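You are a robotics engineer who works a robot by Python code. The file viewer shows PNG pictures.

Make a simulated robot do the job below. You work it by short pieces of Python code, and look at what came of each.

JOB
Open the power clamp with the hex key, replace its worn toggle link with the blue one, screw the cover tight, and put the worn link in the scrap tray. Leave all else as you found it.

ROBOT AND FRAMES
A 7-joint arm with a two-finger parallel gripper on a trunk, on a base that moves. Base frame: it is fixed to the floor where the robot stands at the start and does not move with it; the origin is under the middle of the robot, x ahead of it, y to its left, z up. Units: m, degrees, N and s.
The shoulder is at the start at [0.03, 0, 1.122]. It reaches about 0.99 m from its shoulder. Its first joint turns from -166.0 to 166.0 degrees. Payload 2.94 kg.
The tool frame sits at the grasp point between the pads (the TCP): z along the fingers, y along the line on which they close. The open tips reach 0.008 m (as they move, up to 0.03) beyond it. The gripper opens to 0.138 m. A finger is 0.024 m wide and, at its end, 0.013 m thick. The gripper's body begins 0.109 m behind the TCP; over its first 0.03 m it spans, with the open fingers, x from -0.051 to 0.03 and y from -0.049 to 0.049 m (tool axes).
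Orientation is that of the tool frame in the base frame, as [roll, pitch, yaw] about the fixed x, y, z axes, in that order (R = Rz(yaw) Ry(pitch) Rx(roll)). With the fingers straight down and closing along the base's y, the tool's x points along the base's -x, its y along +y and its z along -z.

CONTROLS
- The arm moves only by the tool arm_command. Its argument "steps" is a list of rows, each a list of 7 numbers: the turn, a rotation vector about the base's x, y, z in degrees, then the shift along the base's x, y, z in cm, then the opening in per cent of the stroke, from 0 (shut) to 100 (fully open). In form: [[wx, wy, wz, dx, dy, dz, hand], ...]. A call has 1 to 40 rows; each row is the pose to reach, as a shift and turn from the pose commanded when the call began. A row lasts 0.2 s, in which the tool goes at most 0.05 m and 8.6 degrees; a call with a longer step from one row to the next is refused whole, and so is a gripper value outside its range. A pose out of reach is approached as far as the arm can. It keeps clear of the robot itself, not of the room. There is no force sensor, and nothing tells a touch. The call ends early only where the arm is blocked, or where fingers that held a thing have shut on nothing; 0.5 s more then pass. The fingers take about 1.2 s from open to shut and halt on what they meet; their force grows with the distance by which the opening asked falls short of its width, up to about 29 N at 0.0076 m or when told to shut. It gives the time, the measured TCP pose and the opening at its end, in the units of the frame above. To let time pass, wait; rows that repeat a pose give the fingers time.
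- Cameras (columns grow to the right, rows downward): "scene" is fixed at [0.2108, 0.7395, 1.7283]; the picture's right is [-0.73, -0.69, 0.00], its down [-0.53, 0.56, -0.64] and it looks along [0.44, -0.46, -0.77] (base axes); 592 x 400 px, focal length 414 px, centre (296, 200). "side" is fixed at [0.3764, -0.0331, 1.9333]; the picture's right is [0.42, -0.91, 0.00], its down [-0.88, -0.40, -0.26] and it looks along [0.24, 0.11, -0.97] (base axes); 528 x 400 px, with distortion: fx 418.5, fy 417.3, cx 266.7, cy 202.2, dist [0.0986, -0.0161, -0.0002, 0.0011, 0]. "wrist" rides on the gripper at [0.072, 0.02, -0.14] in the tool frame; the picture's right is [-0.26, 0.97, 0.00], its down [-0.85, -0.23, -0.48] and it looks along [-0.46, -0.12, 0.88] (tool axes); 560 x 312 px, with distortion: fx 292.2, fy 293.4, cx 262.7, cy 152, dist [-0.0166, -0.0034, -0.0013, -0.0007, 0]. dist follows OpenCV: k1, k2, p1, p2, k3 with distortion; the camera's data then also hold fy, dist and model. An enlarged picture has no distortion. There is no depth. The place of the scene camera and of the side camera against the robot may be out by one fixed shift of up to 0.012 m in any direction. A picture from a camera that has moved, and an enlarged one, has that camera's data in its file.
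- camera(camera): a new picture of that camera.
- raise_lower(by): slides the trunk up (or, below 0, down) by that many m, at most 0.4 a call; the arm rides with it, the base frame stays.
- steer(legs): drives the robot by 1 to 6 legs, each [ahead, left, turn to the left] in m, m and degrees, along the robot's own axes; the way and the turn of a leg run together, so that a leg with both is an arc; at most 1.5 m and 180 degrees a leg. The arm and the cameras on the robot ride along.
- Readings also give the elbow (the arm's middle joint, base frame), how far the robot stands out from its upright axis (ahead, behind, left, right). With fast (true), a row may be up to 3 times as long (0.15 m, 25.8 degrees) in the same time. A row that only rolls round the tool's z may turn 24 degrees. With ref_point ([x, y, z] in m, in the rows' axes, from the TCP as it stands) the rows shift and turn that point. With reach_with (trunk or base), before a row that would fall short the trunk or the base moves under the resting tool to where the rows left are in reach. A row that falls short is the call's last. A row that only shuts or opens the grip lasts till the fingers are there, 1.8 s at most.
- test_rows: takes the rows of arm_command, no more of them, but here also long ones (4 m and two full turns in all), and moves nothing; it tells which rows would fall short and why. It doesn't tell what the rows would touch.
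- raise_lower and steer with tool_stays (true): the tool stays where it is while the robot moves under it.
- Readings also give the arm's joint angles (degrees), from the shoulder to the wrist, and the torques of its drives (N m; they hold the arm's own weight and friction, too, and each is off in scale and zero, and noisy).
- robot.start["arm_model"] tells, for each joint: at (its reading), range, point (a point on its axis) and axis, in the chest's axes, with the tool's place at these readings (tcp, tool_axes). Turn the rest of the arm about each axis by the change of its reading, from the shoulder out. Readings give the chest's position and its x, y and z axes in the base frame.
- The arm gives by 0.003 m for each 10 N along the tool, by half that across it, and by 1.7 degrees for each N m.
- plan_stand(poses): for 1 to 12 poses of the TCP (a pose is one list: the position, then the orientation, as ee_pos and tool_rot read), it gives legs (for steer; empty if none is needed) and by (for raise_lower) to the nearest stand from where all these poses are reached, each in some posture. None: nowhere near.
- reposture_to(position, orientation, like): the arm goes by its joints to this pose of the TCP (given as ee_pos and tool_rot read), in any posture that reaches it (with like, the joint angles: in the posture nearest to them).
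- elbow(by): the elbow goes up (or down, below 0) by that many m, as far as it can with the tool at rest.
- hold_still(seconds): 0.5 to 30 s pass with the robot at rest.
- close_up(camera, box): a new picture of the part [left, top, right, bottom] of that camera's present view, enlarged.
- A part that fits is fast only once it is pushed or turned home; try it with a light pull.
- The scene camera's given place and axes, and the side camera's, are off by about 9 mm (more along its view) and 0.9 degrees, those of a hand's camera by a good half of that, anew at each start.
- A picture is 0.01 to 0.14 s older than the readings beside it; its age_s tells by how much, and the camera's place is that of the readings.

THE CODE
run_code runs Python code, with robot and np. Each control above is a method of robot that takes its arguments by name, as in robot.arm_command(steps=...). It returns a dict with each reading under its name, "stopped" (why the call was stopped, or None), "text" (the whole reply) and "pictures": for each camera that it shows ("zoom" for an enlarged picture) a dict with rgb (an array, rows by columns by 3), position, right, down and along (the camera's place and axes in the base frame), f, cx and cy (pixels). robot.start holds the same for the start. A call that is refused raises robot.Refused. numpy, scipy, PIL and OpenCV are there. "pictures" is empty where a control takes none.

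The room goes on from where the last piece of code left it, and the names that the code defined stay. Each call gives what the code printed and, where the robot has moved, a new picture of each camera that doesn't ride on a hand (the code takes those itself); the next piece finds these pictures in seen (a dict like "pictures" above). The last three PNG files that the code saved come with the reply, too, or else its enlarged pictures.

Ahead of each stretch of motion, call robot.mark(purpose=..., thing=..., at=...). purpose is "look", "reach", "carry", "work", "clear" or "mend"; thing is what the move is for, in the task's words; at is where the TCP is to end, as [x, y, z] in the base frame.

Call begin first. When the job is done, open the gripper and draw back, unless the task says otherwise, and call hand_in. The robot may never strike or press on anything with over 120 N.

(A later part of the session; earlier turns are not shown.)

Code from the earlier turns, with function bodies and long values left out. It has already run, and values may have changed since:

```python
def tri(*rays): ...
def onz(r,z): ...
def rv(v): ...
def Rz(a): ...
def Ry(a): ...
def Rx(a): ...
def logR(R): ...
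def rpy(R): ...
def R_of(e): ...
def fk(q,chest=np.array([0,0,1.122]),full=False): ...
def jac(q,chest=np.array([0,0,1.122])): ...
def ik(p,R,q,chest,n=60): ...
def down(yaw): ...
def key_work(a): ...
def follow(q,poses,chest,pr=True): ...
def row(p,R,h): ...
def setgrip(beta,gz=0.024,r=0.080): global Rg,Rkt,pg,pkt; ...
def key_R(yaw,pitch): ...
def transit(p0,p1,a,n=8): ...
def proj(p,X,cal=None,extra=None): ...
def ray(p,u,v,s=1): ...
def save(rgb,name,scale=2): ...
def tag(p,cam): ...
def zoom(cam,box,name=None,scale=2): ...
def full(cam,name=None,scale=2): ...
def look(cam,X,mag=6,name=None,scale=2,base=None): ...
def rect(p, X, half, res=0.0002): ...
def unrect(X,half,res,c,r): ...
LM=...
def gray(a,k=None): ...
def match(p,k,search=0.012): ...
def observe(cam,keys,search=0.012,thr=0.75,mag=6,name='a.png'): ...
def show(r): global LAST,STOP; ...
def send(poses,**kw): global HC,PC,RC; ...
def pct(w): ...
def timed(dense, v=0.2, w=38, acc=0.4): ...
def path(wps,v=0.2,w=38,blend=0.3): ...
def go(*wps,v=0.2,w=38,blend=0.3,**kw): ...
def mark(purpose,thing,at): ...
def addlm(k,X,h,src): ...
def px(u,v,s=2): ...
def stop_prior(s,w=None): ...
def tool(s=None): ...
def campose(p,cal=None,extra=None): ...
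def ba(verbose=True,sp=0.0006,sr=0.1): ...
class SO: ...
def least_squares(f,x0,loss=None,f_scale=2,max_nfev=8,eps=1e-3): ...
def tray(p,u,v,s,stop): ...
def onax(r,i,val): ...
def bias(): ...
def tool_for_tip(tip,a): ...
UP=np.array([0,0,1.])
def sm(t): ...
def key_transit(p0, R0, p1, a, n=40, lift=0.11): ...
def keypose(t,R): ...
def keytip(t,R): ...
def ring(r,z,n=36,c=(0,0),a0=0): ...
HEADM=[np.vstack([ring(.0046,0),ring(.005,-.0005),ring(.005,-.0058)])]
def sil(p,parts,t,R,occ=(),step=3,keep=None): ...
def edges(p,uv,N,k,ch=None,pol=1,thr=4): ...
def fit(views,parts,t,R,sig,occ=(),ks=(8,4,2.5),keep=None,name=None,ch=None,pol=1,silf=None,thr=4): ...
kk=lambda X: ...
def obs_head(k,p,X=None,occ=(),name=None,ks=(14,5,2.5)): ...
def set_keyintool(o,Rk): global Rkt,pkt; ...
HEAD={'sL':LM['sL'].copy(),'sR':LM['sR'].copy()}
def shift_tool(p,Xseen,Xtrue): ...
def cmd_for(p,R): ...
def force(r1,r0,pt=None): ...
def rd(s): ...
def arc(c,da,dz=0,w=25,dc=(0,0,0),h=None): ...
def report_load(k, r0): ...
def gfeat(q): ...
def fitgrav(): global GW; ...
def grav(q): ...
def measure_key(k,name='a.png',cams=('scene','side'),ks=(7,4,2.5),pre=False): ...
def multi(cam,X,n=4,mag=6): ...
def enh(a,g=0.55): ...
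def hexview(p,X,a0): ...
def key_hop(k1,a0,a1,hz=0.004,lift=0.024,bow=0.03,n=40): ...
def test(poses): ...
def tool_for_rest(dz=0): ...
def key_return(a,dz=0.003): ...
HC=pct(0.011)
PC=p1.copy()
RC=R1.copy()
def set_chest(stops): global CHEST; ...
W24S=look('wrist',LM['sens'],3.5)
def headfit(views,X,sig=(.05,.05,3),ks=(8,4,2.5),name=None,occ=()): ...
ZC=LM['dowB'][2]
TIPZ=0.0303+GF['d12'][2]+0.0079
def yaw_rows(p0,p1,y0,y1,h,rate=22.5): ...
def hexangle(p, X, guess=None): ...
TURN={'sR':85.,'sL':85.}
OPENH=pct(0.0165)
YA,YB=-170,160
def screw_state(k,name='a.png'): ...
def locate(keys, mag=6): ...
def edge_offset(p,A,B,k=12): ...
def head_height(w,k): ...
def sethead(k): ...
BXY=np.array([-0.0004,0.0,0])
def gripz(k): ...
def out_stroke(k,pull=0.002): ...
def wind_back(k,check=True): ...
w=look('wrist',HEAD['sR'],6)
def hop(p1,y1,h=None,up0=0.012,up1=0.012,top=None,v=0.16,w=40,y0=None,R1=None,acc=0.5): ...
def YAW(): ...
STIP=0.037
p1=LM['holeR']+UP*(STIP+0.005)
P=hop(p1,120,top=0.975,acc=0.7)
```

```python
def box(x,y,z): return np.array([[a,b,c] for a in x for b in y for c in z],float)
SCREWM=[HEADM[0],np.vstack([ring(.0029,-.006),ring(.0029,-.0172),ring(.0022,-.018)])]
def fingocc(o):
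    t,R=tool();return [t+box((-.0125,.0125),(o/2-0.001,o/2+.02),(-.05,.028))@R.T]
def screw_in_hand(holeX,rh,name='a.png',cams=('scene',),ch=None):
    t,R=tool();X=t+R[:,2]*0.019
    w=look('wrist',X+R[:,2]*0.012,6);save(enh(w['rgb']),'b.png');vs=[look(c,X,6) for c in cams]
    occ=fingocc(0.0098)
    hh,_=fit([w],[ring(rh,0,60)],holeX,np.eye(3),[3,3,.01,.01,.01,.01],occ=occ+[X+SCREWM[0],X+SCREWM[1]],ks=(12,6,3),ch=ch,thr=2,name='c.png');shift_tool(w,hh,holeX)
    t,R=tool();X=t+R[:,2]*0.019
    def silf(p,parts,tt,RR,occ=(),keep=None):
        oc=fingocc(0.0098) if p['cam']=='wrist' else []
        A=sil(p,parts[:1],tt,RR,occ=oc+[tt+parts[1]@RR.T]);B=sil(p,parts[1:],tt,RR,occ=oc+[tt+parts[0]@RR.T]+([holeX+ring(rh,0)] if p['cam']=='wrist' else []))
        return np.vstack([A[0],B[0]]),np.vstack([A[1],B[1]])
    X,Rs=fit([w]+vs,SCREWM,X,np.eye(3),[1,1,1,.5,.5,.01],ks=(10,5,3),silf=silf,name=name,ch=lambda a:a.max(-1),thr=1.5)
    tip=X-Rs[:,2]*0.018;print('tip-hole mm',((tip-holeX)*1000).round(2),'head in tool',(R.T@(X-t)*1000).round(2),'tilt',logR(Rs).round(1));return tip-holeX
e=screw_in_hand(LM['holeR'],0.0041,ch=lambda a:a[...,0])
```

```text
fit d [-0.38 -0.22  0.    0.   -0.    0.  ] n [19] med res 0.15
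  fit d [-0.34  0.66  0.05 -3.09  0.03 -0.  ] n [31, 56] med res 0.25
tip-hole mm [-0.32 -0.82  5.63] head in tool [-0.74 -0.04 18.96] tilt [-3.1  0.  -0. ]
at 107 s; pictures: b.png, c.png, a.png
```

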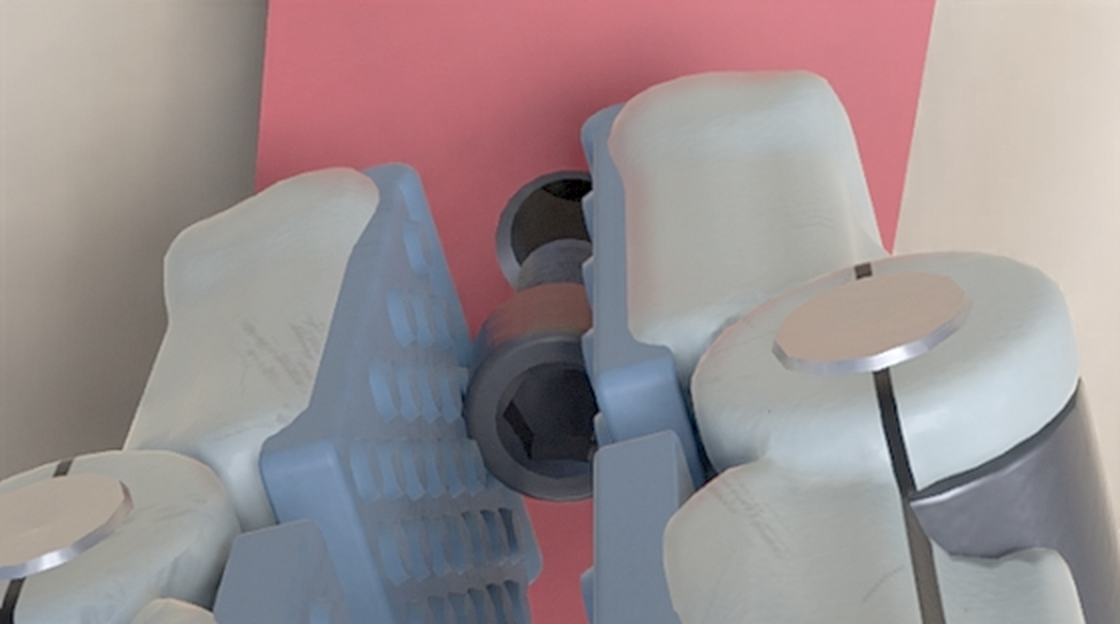

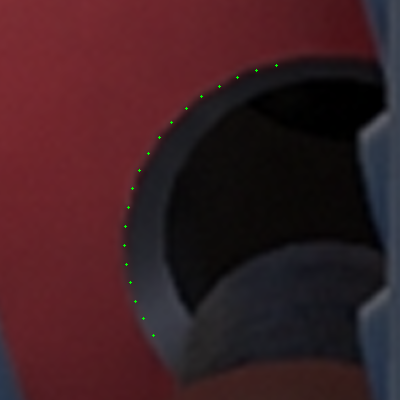

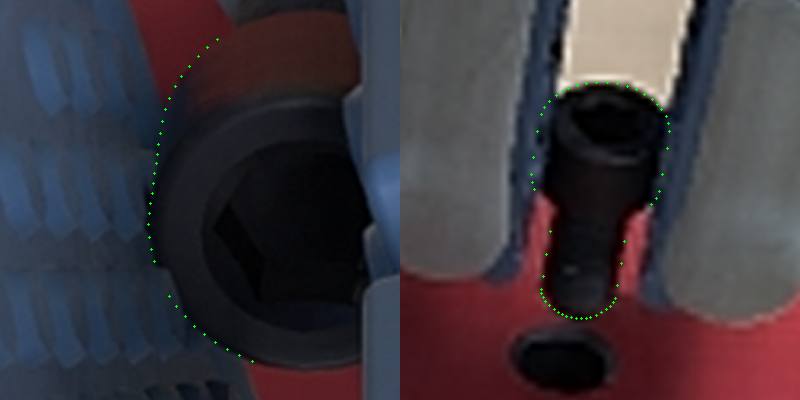

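```python
d=np.array([0.0003,0.0006,0])
send([(PC+d+UP*z,RC,0) for z in (-0.0015,-0.004,-0.0065,-0.008)])
b,_=bias();print(b)
Cx=look('scene',LM['holeR']+UP*0.01,6,'c.png');w=look('wrist',LM['holeR']+UP*0.005,6);save(enh(w['rgb']),'b.png')
```

```text
#39 t=108.2 pos [ 0.7557 -0.193   0.9091] err mm [-0.1  0.8 -0.4] deg [-0.1   0.17  0.1 ] open 0.0098 
   q [39.1, 75.6, 52.9, 56.8, -55.8, 69.5, -113.7] tau [-0.16, -27.4, 7.8, -4.45, 0.11, -0.24, 0.19] chest [0.1005, 0.0002, 1.2194] 
[ 0.0007 -0.0001 -0.0001]
at 108 s; pictures: scene, side, c.png, b.png
```

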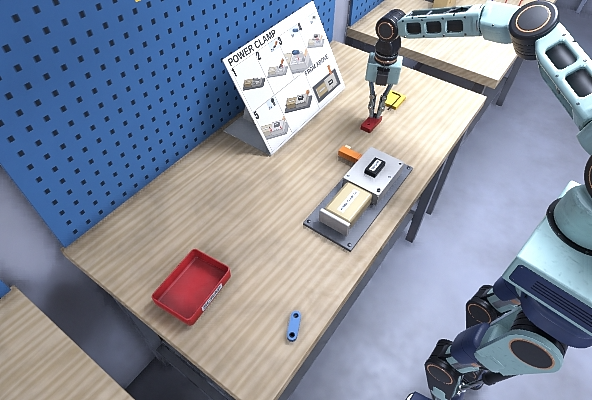

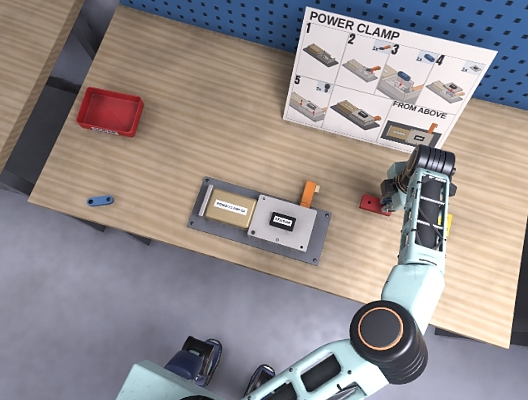

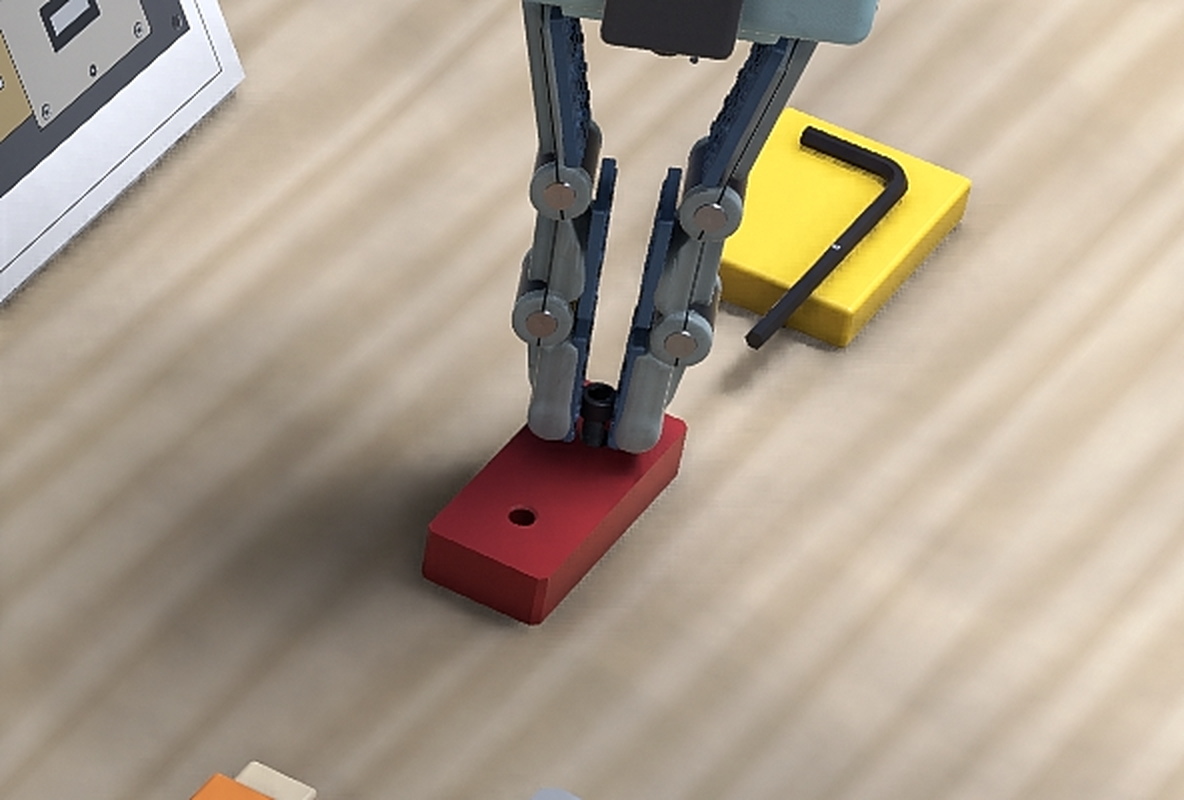

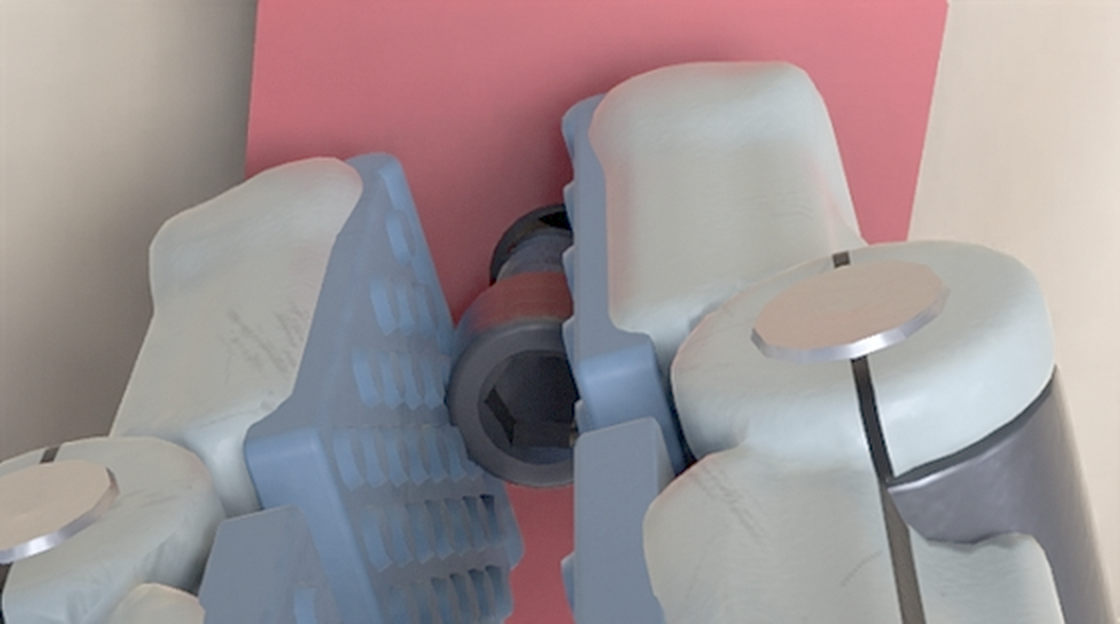

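```python
pz=np.r_[PC[:2]+[0,-0.0003],LM['holeR'][2]+TIPZ+0.001]
send([((PC+pz)/2,RC,0),(pz,RC,0),(pz,RC,OPENH)])
sethead('sL')
p1=np.r_[HEAD['sL'][:2],ZC+TIPZ+0.0006]+BXY
P=hop(p1,-30,top=0.985,up0=0.015,up1=0.012,w=42,acc=0.6)
if test(P):
    mark('reach','left screw',p1);send(P)
    w,X=screw_state('sL');print(head_height(w,'sL'))
    look('scene',LM['holeR']+UP*0.01,6,'c.png')
```

```text
#40 t=109.1 pos [ 0.7557 -0.1941  0.9048] err mm [-0.1 -0.  -0.3] deg [-0.05  0.09  0.1 ] open 0.0165 
   q [39.1, 76.0, 52.7, 56.8, -55.9, 69.1, -113.7] tau [0.38, -27.05, 7.54, -4.4, 0.04, -0.14, 0.15] chest [0.1004, 0.0002, 1.2194] 
every row is in reach
#41 t=114.2 pos [0.5451 0.0816 0.9418] err mm [-0.  -0.7 -0.2] deg [ 0.01  0.22 -0.2 ] open 0.0165 
   q [12.0, 35.8, 27.6, 118.1, -29.6, 33.0, 66.6] tau [-0.22, -16.99, 2.19, -4.43, 0.01, -0.13, 0.2] chest [0.1005, 0.0002, 1.2193] 
  fit d [-0.36 -0.55 -0.   -0.   -0.   -0.  ] n [51] med res 0.47
  head seen - expected mm [-0.36 -0.55 -0.  ] head in tool [ 0.22 -0.34 22.98] hex [30.7  0.6] expected 32.7 turns 0.24
  fit d [-0.36 -0.55 -0.   -0.   -0.   -0.  ] n [51] med res 0.47
(np.float64(-0.0083562475967058), np.float64(0.0036760710180869793))
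at 114 s; pictures: scene, side, b.png, a.png, c.png
```

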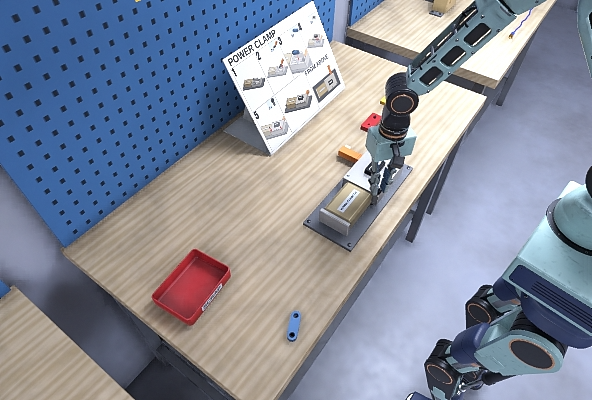

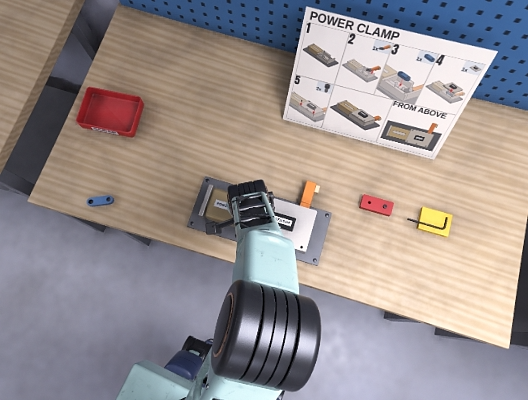

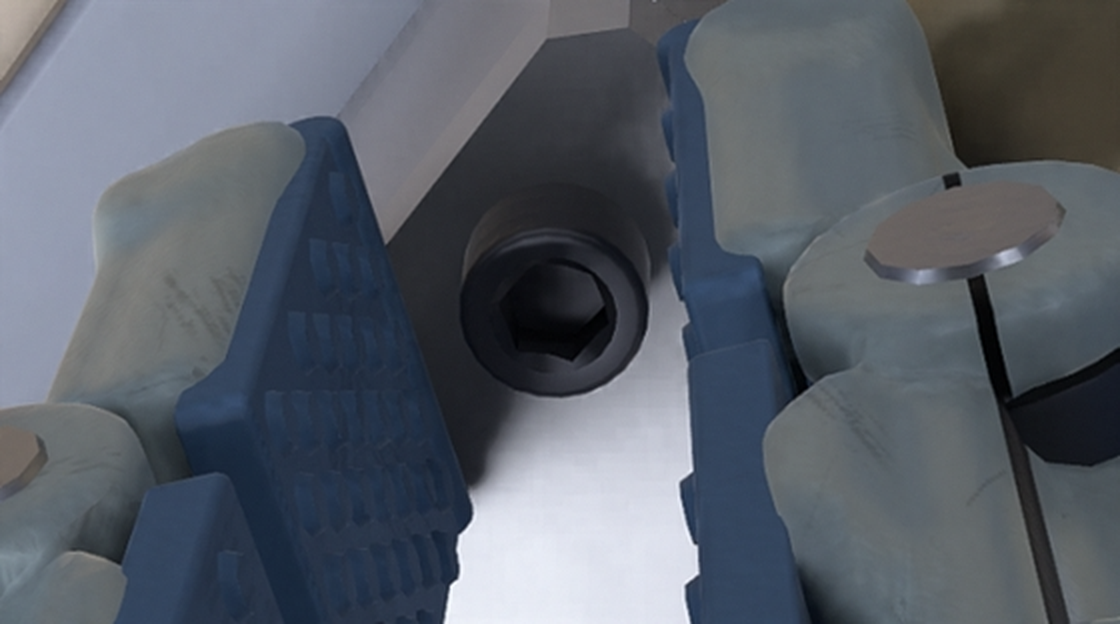

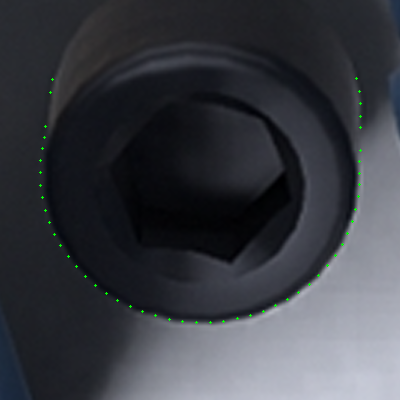

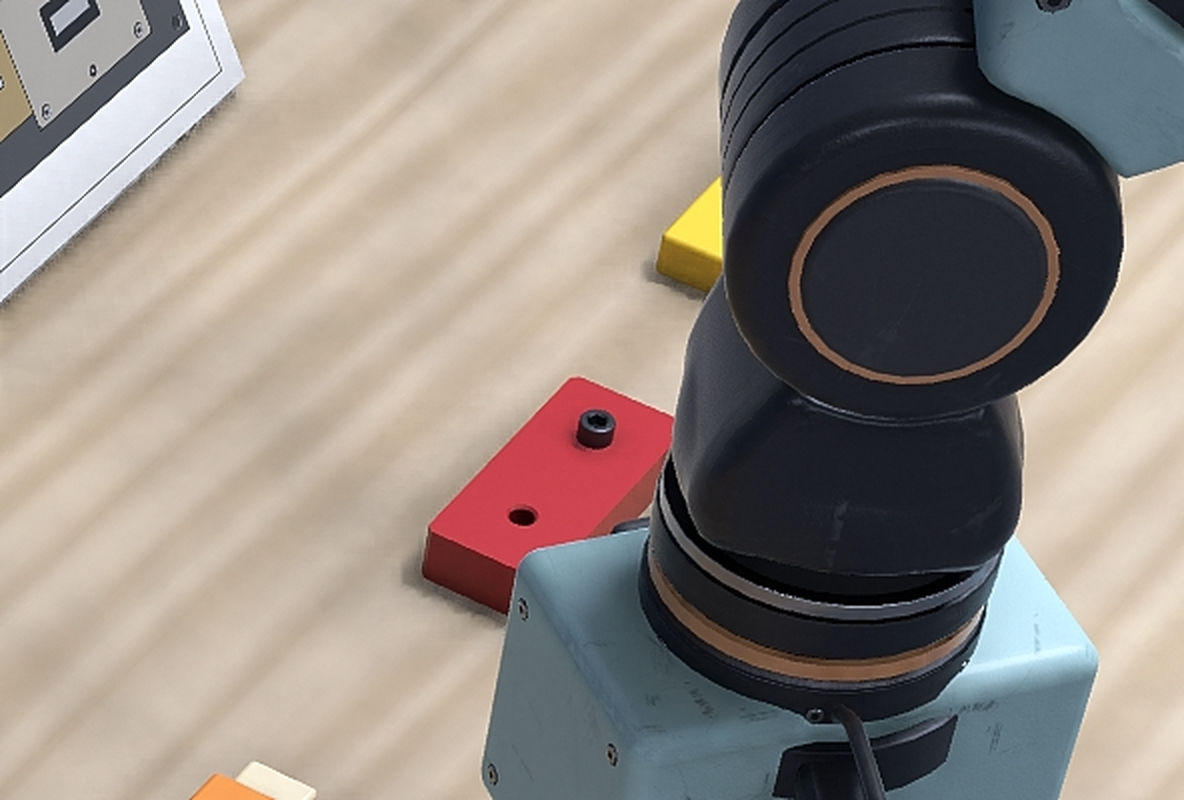

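```python
BXY=np.array([-0.0005,0.0002,0])
def gripz(k): return max(ZC+TIPZ+0.0007,HEAD[k][2]+0.0205)
def out_stroke(k,pull=0,ya=None):
    ya=YA if ya is None else ya;p0=PC.copy();p1=np.r_[(HEAD[k]+BXY)[:2],p0[2]+0.001*(YB-ya)/360]
    P=yaw_rows(p0,p1,ya,YB,0)
    P[-2]=(P[-2][0]+UP*pull*0.45,)+P[-2][1:];P[-1]=(P[-1][0]+UP*pull*0.9,)+P[-1][1:]
    send([(p0,RC,0)]+P)
    TURN[k]+=YB-ya;sethead(k);b,_=bias();print('  z lag mm %.2f'%(b[2]*1000),'turns %.2f'%(TURN[k]/360))
    return b[2]
YA,YB=-158,172
mark('work','spin out left screw',PC+UP*0.006)
out_stroke('sL',ya=-30);wind_back('sL')
out_stroke('sL');wind_back('sL')
```

```text
#42 t=117.3 pos [0.5463 0.0824 0.9427] err mm [ 1.3 -0.1  0.1] deg [-0.17  0.23  0.  ] open 0.009 
   q [38.9, 56.6, 65.0, 118.1, -67.0, 55.4, -107.7] tau [-0.65, -15.65, 8.76, -1.8, 0.45, -0.61, 0.22] chest [0.1005, -0.0001, 1.2189] 
  z lag mm 0.14 turns 0.80
#43 t=121.4 pos [0.5463 0.0829 0.9423] err mm [1.3 0.4 0.2] deg [-0.15 -0.17 -0.2 ] open 0.0167 
   q [-18.9, 32.7, -8.9, 118.3, 9.4, 29.7, 161.3] tau [-0.29, -18.24, -2.09, -4.54, -0.02, -0.03, 0.2] chest [0.1003, -0.0005, 1.2171] 
  fit d [-0.25 -0.23 -0.   -0.    0.    0.  ] n [55] med res 0.54
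  head seen - expected mm [-0.25 -0.23 -0.  ] head in tool [-0.84  0.46 23.28] hex [52.2  0.6] expected 54.7 turns 0.80
  fit d [-0.25 -0.23 -0.   -0.    0.    0.  ] n [55] med res 0.55
  slip 2 height 0.5302400333850361
#44 t=125.6 pos [0.5465 0.0824 0.9426] err mm [ 1.5 -0.1 -0.5] deg [0.01 0.1  0.3 ] open 0.01 
   q [36.5, 52.7, 60.9, 118.1, -63.1, 51.3, -110.3] tau [0.63, -16.58, 8.53, -4.13, -0.06, -0.13, 0.17] chest [0.1003, -0.0003, 1.2174] 
  z lag mm -0.14 turns 1.71
#45 t=129.6 pos [0.5459 0.0829 0.9422] err mm [0.9 0.4 0.1] deg [ 0.24  0.2  -0.1 ] open 0.0167 
   q [-21.8, 33.1, -12.6, 118.2, 13.9, 30.3, 157.3] tau [-0.28, -17.72, -2.35, -4.83, 0.01, -0.03, 0.15] chest [0.1004, -0.0002, 1.2174] 
  fit d [-0.11 -0.2  -0.   -0.    0.    0.  ] n [53] med res 0.50
  head seen - expected mm [-0.11 -0.2  -0.  ] head in tool [-0.15  0.41 22.23] hex [19.3  0.4] expected 22.2 turns 1.71
  fit d [-0.12 -0.2  -0.   -0.    0.    0.  ] n [53] med res 0.48
  slip 3 height 1.442991647816335
at 130 s; pictures: scene, side, b.png, a.png
```

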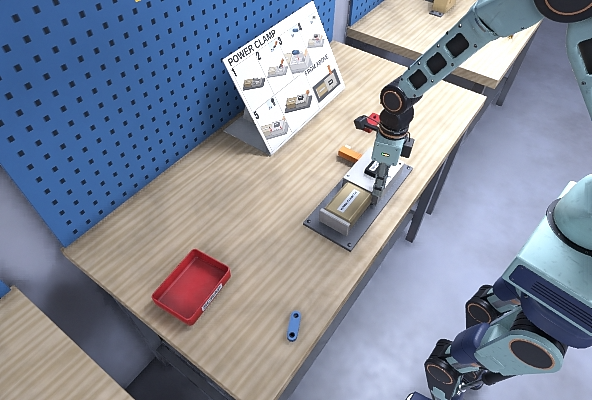

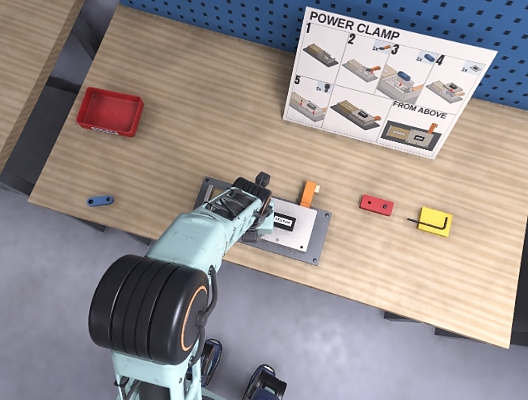

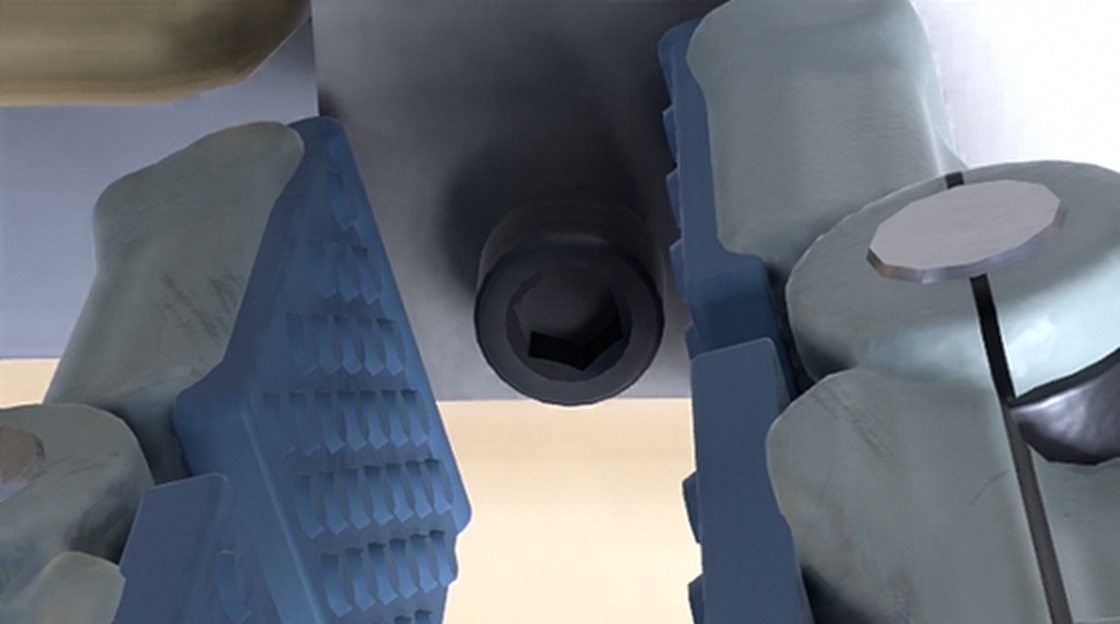

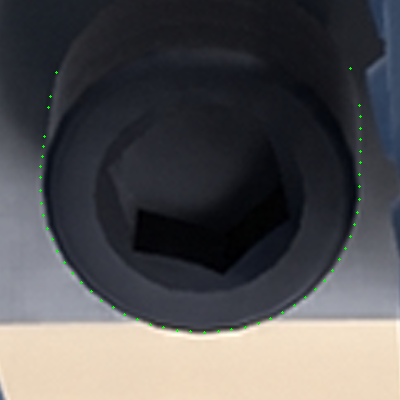

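```python
BXY=np.array([-0.0009,0.0001,0])
for i in range(3):
    out_stroke('sL');wind_back('sL')
out_stroke('sL',0.0036)
look('scene',HEAD['sL']+UP*0.01,6,'c.png');w=look('wrist',HEAD['sL'],6);save(enh(w['rgb']),'a.png')
```

```text
#46 t=134.0 pos [0.5456 0.082  0.9439] err mm [ 1.  -0.4  0.8] deg [-0.01 -0.1   0.1 ] open 0.0089 
   q [36.5, 52.1, 60.6, 118.4, -62.8, 50.7, -110.4] tau [0.01, -15.8, 7.36, -3.71, -0.09, -0.09, 0.09] chest [0.1001, -0.0003, 1.2169] 
  z lag mm 0.72 turns 2.62
#47 t=138.3 pos [0.5457 0.0827 0.942 ] err mm [ 1.1  0.3 -0.1] deg [ 0.13 -0.06 -0.1 ] open 0.0169 
   q [-21.9, 32.8, -12.7, 118.5, 14.0, 30.0, 157.2] tau [0.61, -17.42, -2.13, -4.82, -0.02, -0.1, 0.08] chest [0.1004, -0.0004, 1.2166] 
  fit d [ 0.4  -0.36 -0.    0.    0.    0.  ] n [58] med res 0.42
  head seen - expected mm [ 0.4  -0.36 -0.  ] head in tool [ 0.06  0.83 21.62] hex [51.5  0.6] expected 49.3 turns 2.62
  fit d [ 0.4  -0.36 -0.    0.    0.    0.  ] n [58] med res 0.42
  slip -2 height 2.3751110525023496
#48 t=142.4 pos [0.5441 0.0823 0.9432] err mm [-0.5 -0.1  0.1] deg [0.13 0.18 0.4 ] open 0.0101 
   q [36.6, 52.6, 60.8, 118.2, -62.8, 51.0, -110.6] tau [0.33, -17.05, 8.21, -3.59, -0.12, -0.22, 0.2] chest [0.1008, -0.0003, 1.218] 
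  z lag mm -0.06 turns 3.54
#49 t=146.5 pos [0.5443 0.0824 0.9428] err mm [-0.3 -0.   0.1] deg [ 0.09  0.04 -0.3 ] open 0.0167 
   q [-22.4, 33.0, -13.2, 118.4, 14.5, 30.1, 156.9] tau [0.56, -18.16, -1.71, -4.68, -0.02, -0.09, 0.13] chest [0.1006, -0.0006, 1.2175] 
  fit d [-0.03 -0.04 -0.    0.    0.    0.  ] n [68] med res 0.46
  head seen - expected mm [-0.03 -0.04 -0.  ] head in tool [ 0.02  0.27 20.56] hex [19.7  0.5] expected 21.5 turns 3.54
  fit d [-0.04 -0.04 -0.    0.    0.    0.  ] n [68] med res 0.46
  slip 2 height 3.2949457353980502
#50 t=150.8 pos [0.5444 0.0823 0.9437] err mm [-0.2 -0.1  0.1] deg [-0.17  0.23  0.3 ] open 0.0101 
   q [36.8, 52.6, 61.3, 118.1, -62.8, 51.6, -110.5] tau [0.3, -17.3, 9.65, -4.38, 0.03, -0.01, 0.12] chest [0.1009, 0.0002, 1.2163] 
  z lag mm 0.27 turns 4.45
#51 t=154.8 pos [0.5442 0.083  0.9439] err mm [-0.4  0.6  0.3] deg [ 0.35 -0.07 -0.2 ] open 0.0163 
   q [-21.2, 32.8, -12.0, 118.5, 13.8, 30.0, 157.4] tau [0.21, -17.38, -2.25, -5.21, -0.02, 0.03, 0.11] chest [0.1007, 0.0004, 1.2179] 
  fit d [-0.2   0.14 -0.    0.    0.    0.  ] n [62] med res 0.33
  head seen - expected mm [-0.2   0.14 -0.  ] head in tool [ 0.31  0.53 20.56] hex [50.7  0.6] expected 49.7 turns 4.45
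  fit d [-0.19  0.15 -0.    0.    0.    0.  ] n [62] med res 0.37
  slip -1 height 4.2833121978977005
#52 t=159.1 pos [0.5442 0.0827 0.9479] err mm [-0.4  0.3  0.1] deg [-0.11 -0.09 -0.  ] open 0.0101 
   q [36.8, 52.0, 61.4, 118.4, -62.6, 51.4, -110.1] tau [-0.18, -17.16, 7.48, -3.37, 0.01, -0.08, 0.17] chest [0.1008, 0.0005, 1.2175] 
  z lag mm 0.34 turns 5.37
at 159 s; pictures: scene, side, b.png, c.png, a.png
```

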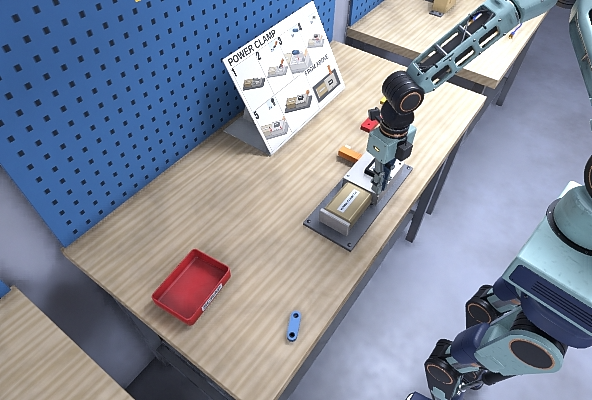

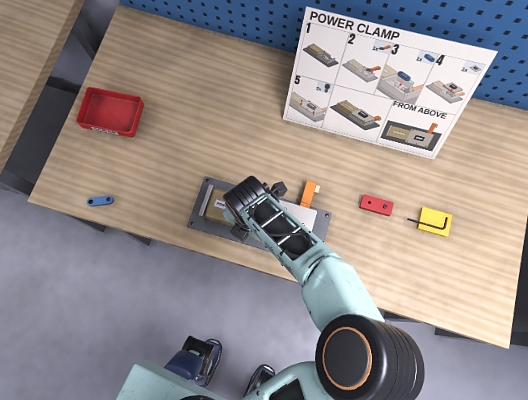

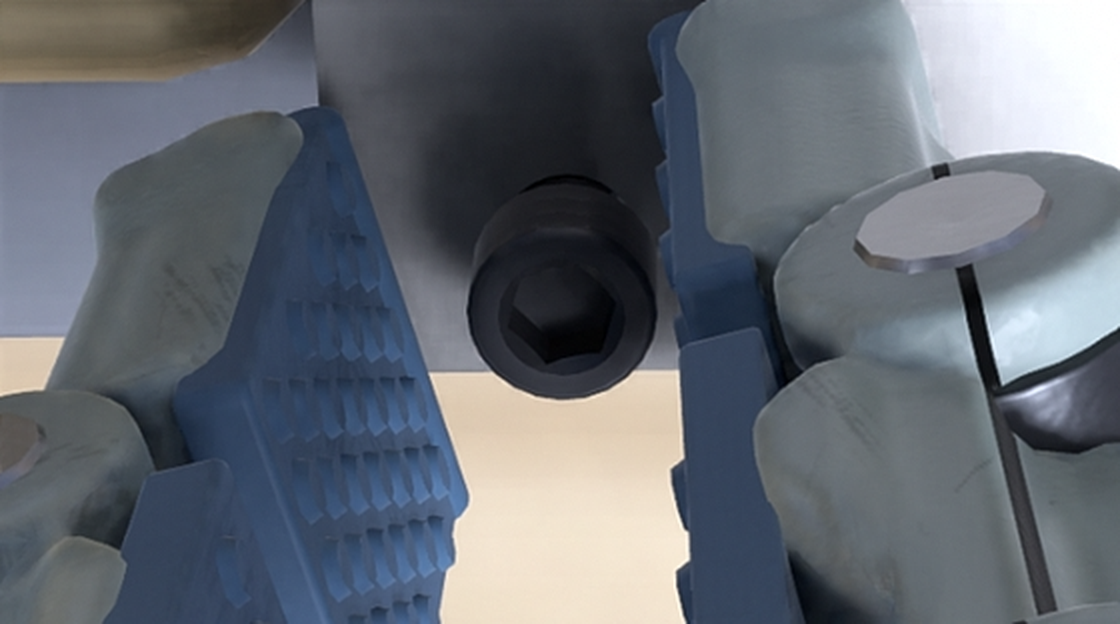

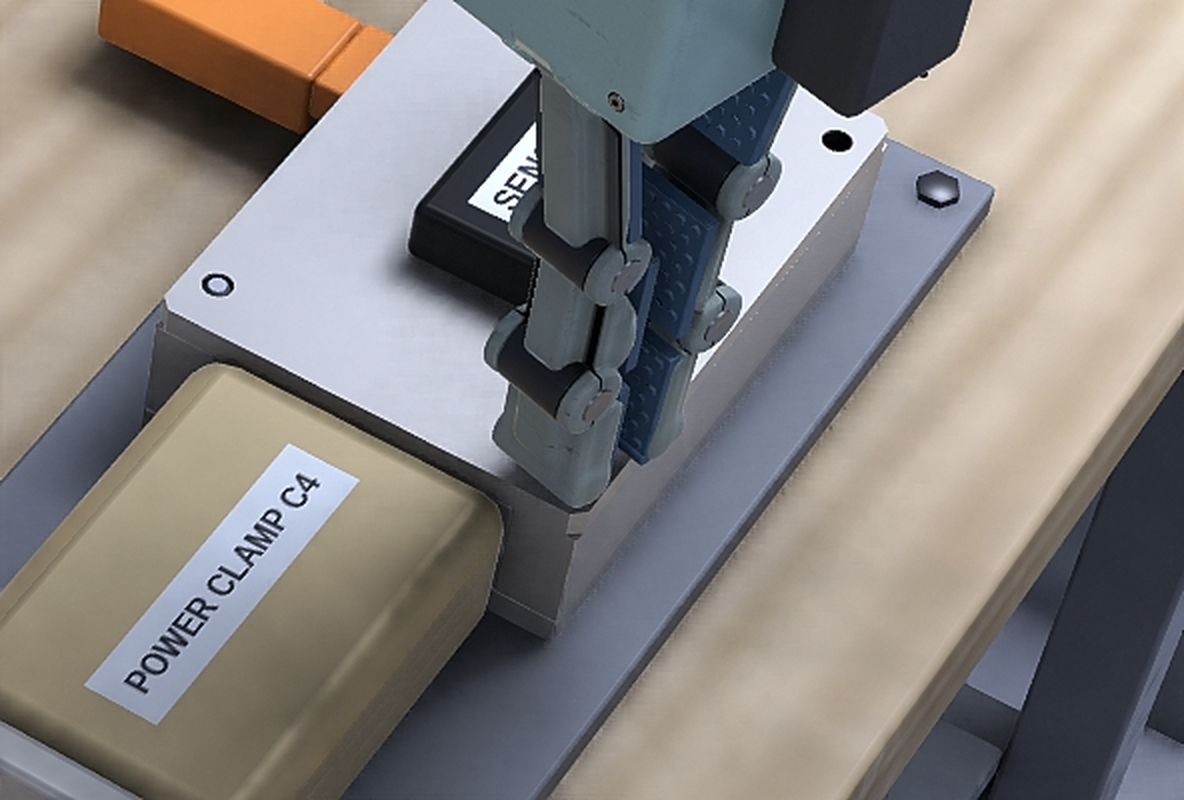

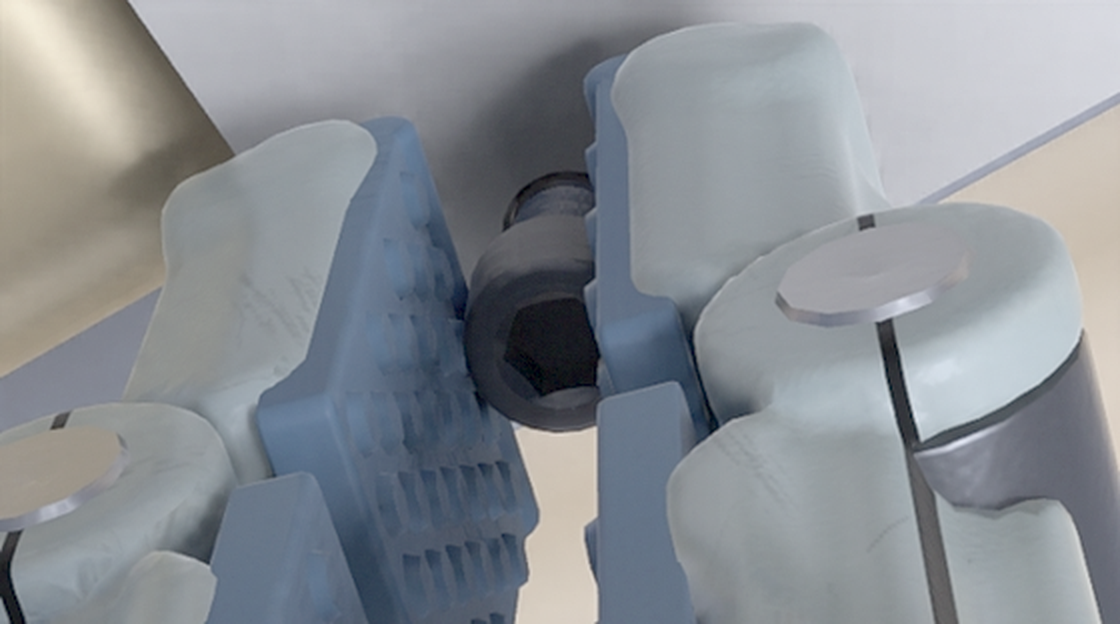

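```python
p1=LM['holeL']+UP*(0.0385+0.004)
P=hop(p1,120,up0=0.025,top=1.005,acc=0.8)
print(np.array([p for p,R,h in P]))
if test(P):
    mark('carry','left screw to holder',LM['holeL']+UP*(TIPZ+0.001));send(P)
    print(bias())
    e=screw_in_hand(LM['holeL']-UP*0.0007,0.0034,ch=lambda a:a[...,0])
```

```text
[[ 0.5446  0.0824  0.9515]
 [ 0.5446  0.0824  0.9628]
 [ 0.5471  0.0796  0.9806]
 [ 0.5623  0.0621  0.9927]
 [ 0.5815  0.0399  0.9996]
 [ 0.6011  0.0173  1.0035]
 [ 0.6209 -0.0054  1.0053]
 [ 0.6406 -0.0282  1.0054]
 [ 0.6604 -0.0509  1.0037]
 [ 0.68   -0.0735  1.0001]
 [ 0.6994 -0.0958  0.9942]
 [ 0.7182 -0.1175  0.9849]
 [ 0.7354 -0.1374  0.9704]
 [ 0.7469 -0.1506  0.9509]
 [ 0.7502 -0.1544  0.9329]
 [ 0.7504 -0.1546  0.9216]
 [ 0.7504 -0.1546  0.9179]]
every row is in reach
#53 t=162.8 pos [ 0.7502 -0.1537  0.9166] err mm [-0.2  0.9 -1.3] deg [-0.19  0.12  0.3 ] open 0.0101 
   q [37.0, 71.0, 48.9, 63.5, -51.7, 65.9, -109.5] tau [0.92, -26.95, 7.73, -4.84, -0.02, -0.14, 0.14] chest [0.1006, -0.0004, 1.2163] 
(array([ 0.0001,  0.001 , -0.001 ]), array([-0.2427,  0.172 ,  0.2712]))
  fit d [-0.7   1.33  0.   -0.   -0.   -0.  ] n [11] med res 0.06
  fit d [-0.07  0.17 -1.38 -3.64  0.2   0.  ] n [34, 51] med res 0.34
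tip-hole mm [ 0.55 -1.2   3.33] head in tool [-0.19 -0.03 20.38] tilt [-3.6  0.2  0. ]
at 163 s; pictures: scene, side, b.png, c.png, a.png
```

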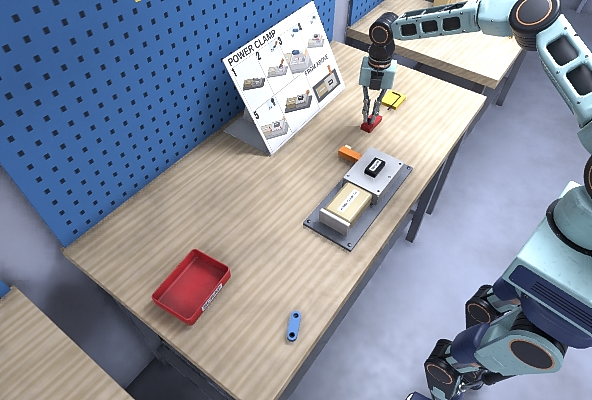

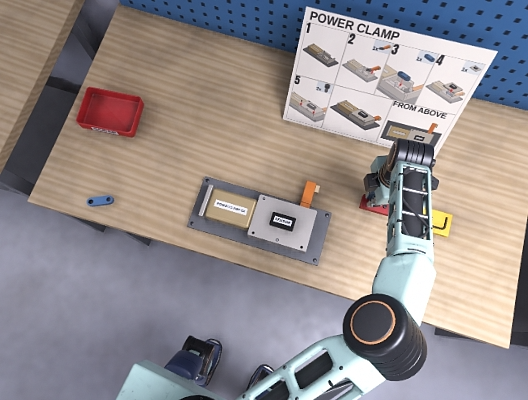

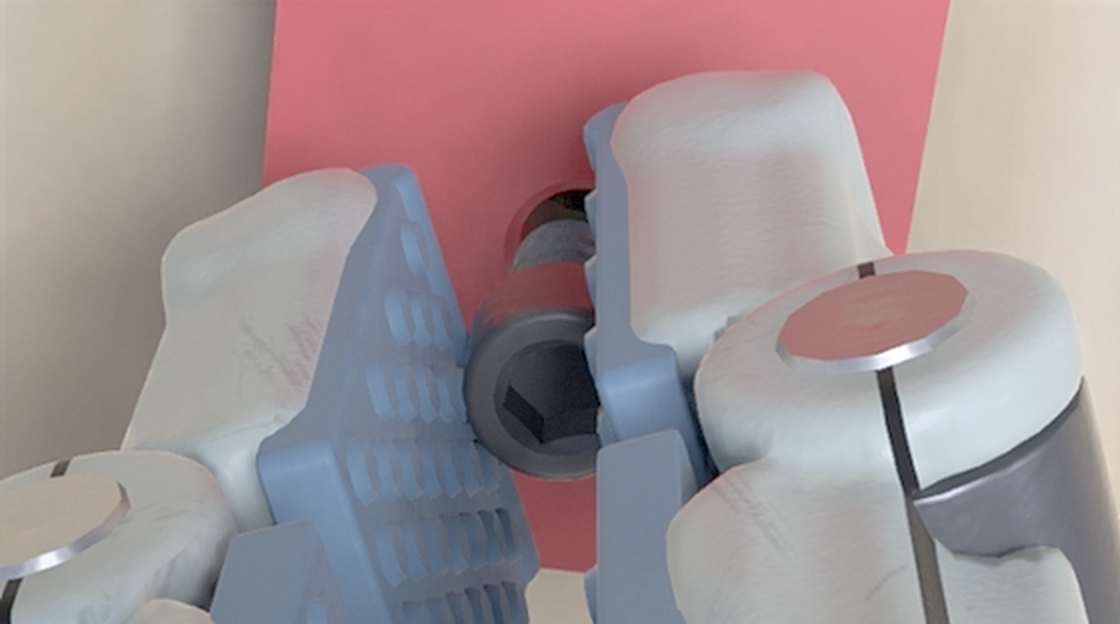

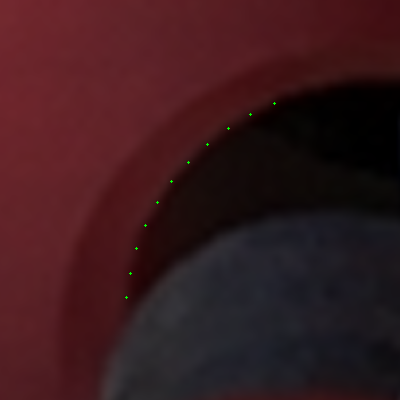

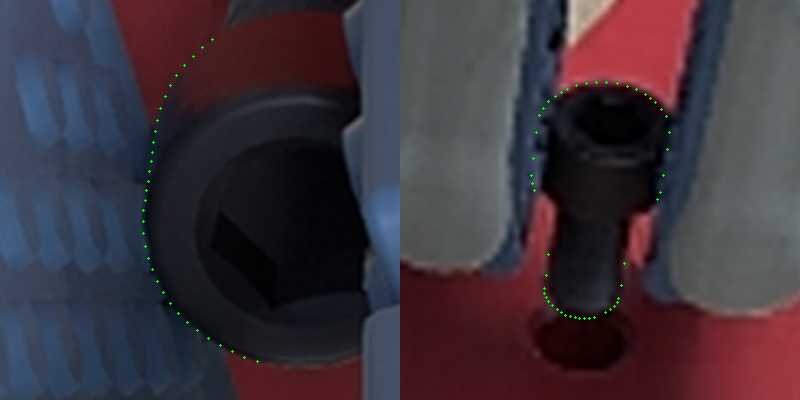

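```python
d=np.array([-0.0006,0.0001,0])
send([(PC+d+UP*z,RC,0) for z in (-0.001,-0.0035,-0.006)])
b,_=bias();print(b)
w=look('wrist',LM['holeL']+UP*0.005,6);save(enh(w['rgb']),'b.png')
S6=look('side',LM['sens'],5);C6=look('scene',LM['sens'],5)
save(np.hstack([rect(S6,LM['sens'],.04,0.0002),rect(W24S,LM['sens'],.04,0.0002)]),'a.png',1.5)
```

```text
#54 t=163.8 pos [ 0.7497 -0.1546  0.9116] err mm [-0.1 -0.1 -0.3] deg [-0.1   0.17  0.3 ] open 0.0101 
   q [36.9, 71.4, 48.7, 63.6, -51.8, 65.5, -109.4] tau [0.17, -25.98, 7.7, -5.36, 0.12, 0.01, 0.12] chest [0.1006, -0.0004, 1.2163] 
[-0.0001 -0.0002 -0.0007]
at 164 s; pictures: scene, side, b.png, a.png
```

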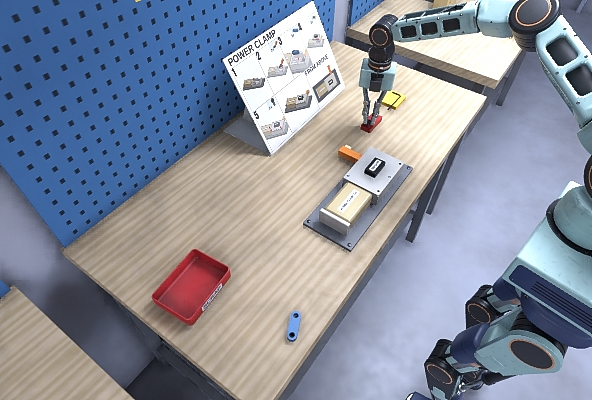

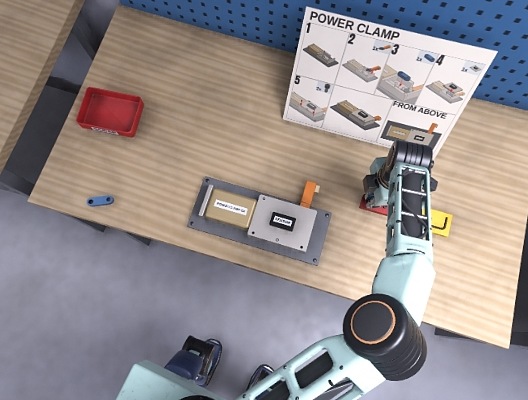

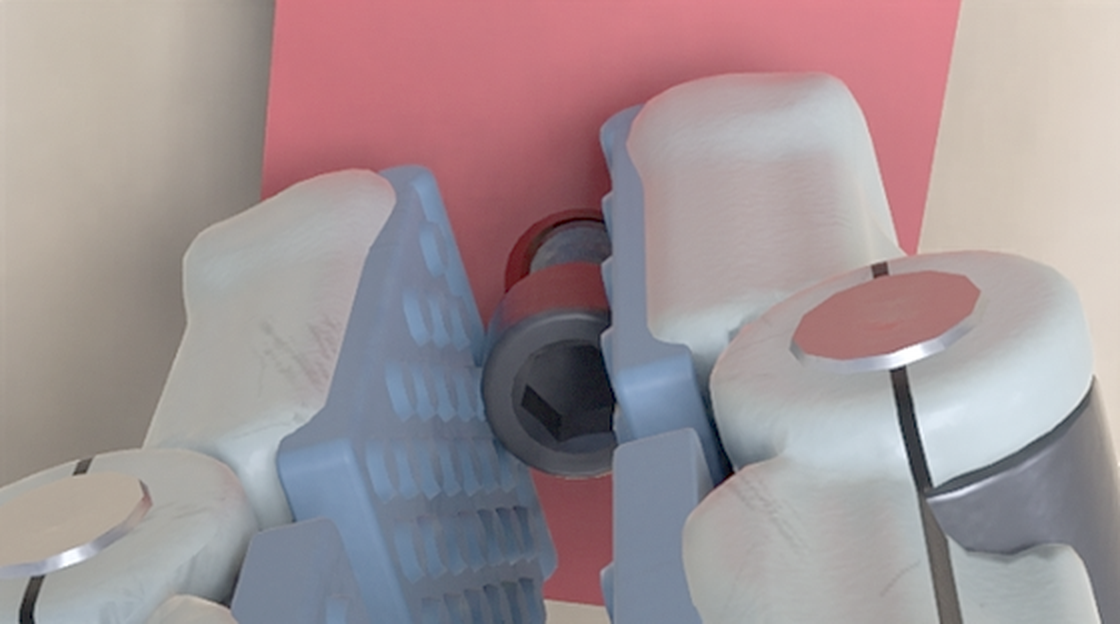

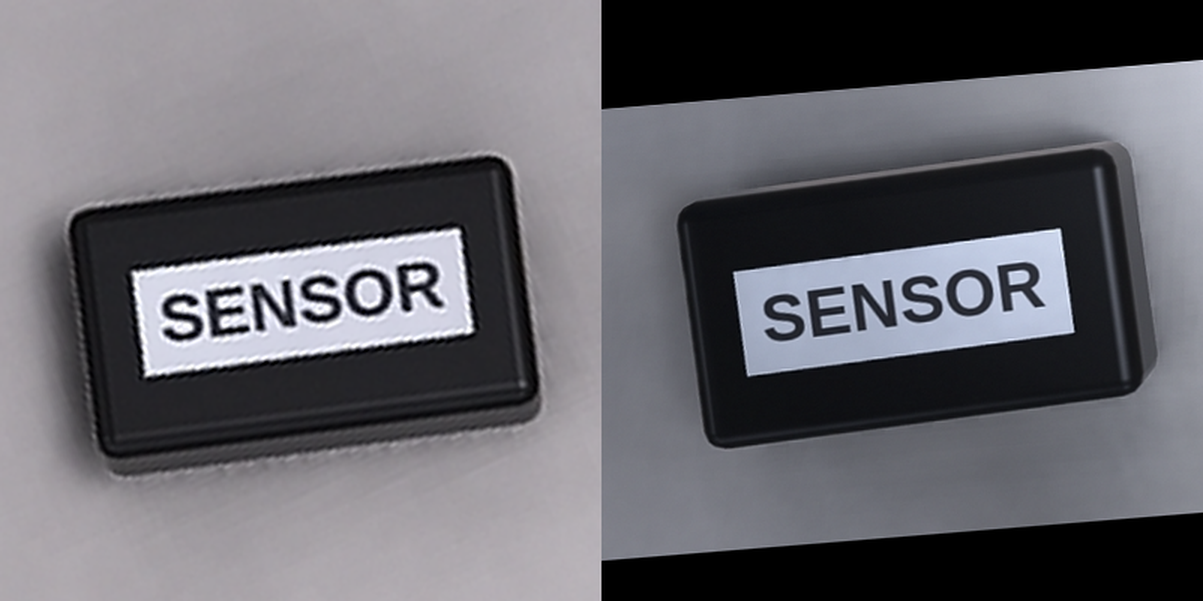

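```python
pz=np.r_[PC[:2]+[0.0001,0.0002],LM['holeL'][2]+TIPZ+0.0013]
send([((PC*2+pz)/3,RC,0),((PC+pz*3)/4,RC,0),(pz,RC,0),(pz,RC,OPENH)])
SENS=LM['sens']+[-0.0002,-0.0002,0];YC=97.6
pcov=np.r_[SENS[:2],ZC+0.0308]
P=hop(pcov,YC,h=pct(0.046),top=0.99,up0=0.02,up1=0.022,acc=0.6)
if test(P):
    mark('reach','cover',pcov);send(P);print(bias())
    full('wrist','b.png');locate(['dowB','dowA','sens']);t,R=tool();print(R.T@(SENS-t))
    look('scene',LM['holeL']+[0,-0.02,0],6,'c.png')
```

```text
#55 t=164.9 pos [ 0.7503 -0.1545  0.9046] err mm [ 0.4 -0.2 -0.7] deg [-0.05  0.09 -0.2 ] open 0.0168 
   q [36.7, 71.9, 48.3, 63.4, -51.9, 64.9, -108.9] tau [-0.03, -26.97, 7.54, -5.23, 0.09, 0.03, 0.15] chest [0.1006, -0.0004, 1.2163] 
every row is in reach
#56 t=167.9 pos [0.6006 0.0266 0.9435] err mm [ 1.3 -0.3 -0.1] deg [0.28 0.14 0.1 ] open 0.0464 
   q [33.1, 48.4, 47.7, 108.2, -49.1, 46.7, -56.1] tau [0.6, -19.31, 6.53, -4.24, 0.03, -0.13, 0.1] chest [0.1006, -0.0004, 1.2163] 
(array([ 0.0015, -0.0004, -0.    ]), array([ 0.2043,  0.1605, -0.0541]))
  located by ['dowA', 'sens'] [-0.26  0.1   0.16  0.   -0.01 -0.04]
[-0.0004  0.0012  0.0135]
at 168 s; pictures: scene, side, b.png, c.png
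```

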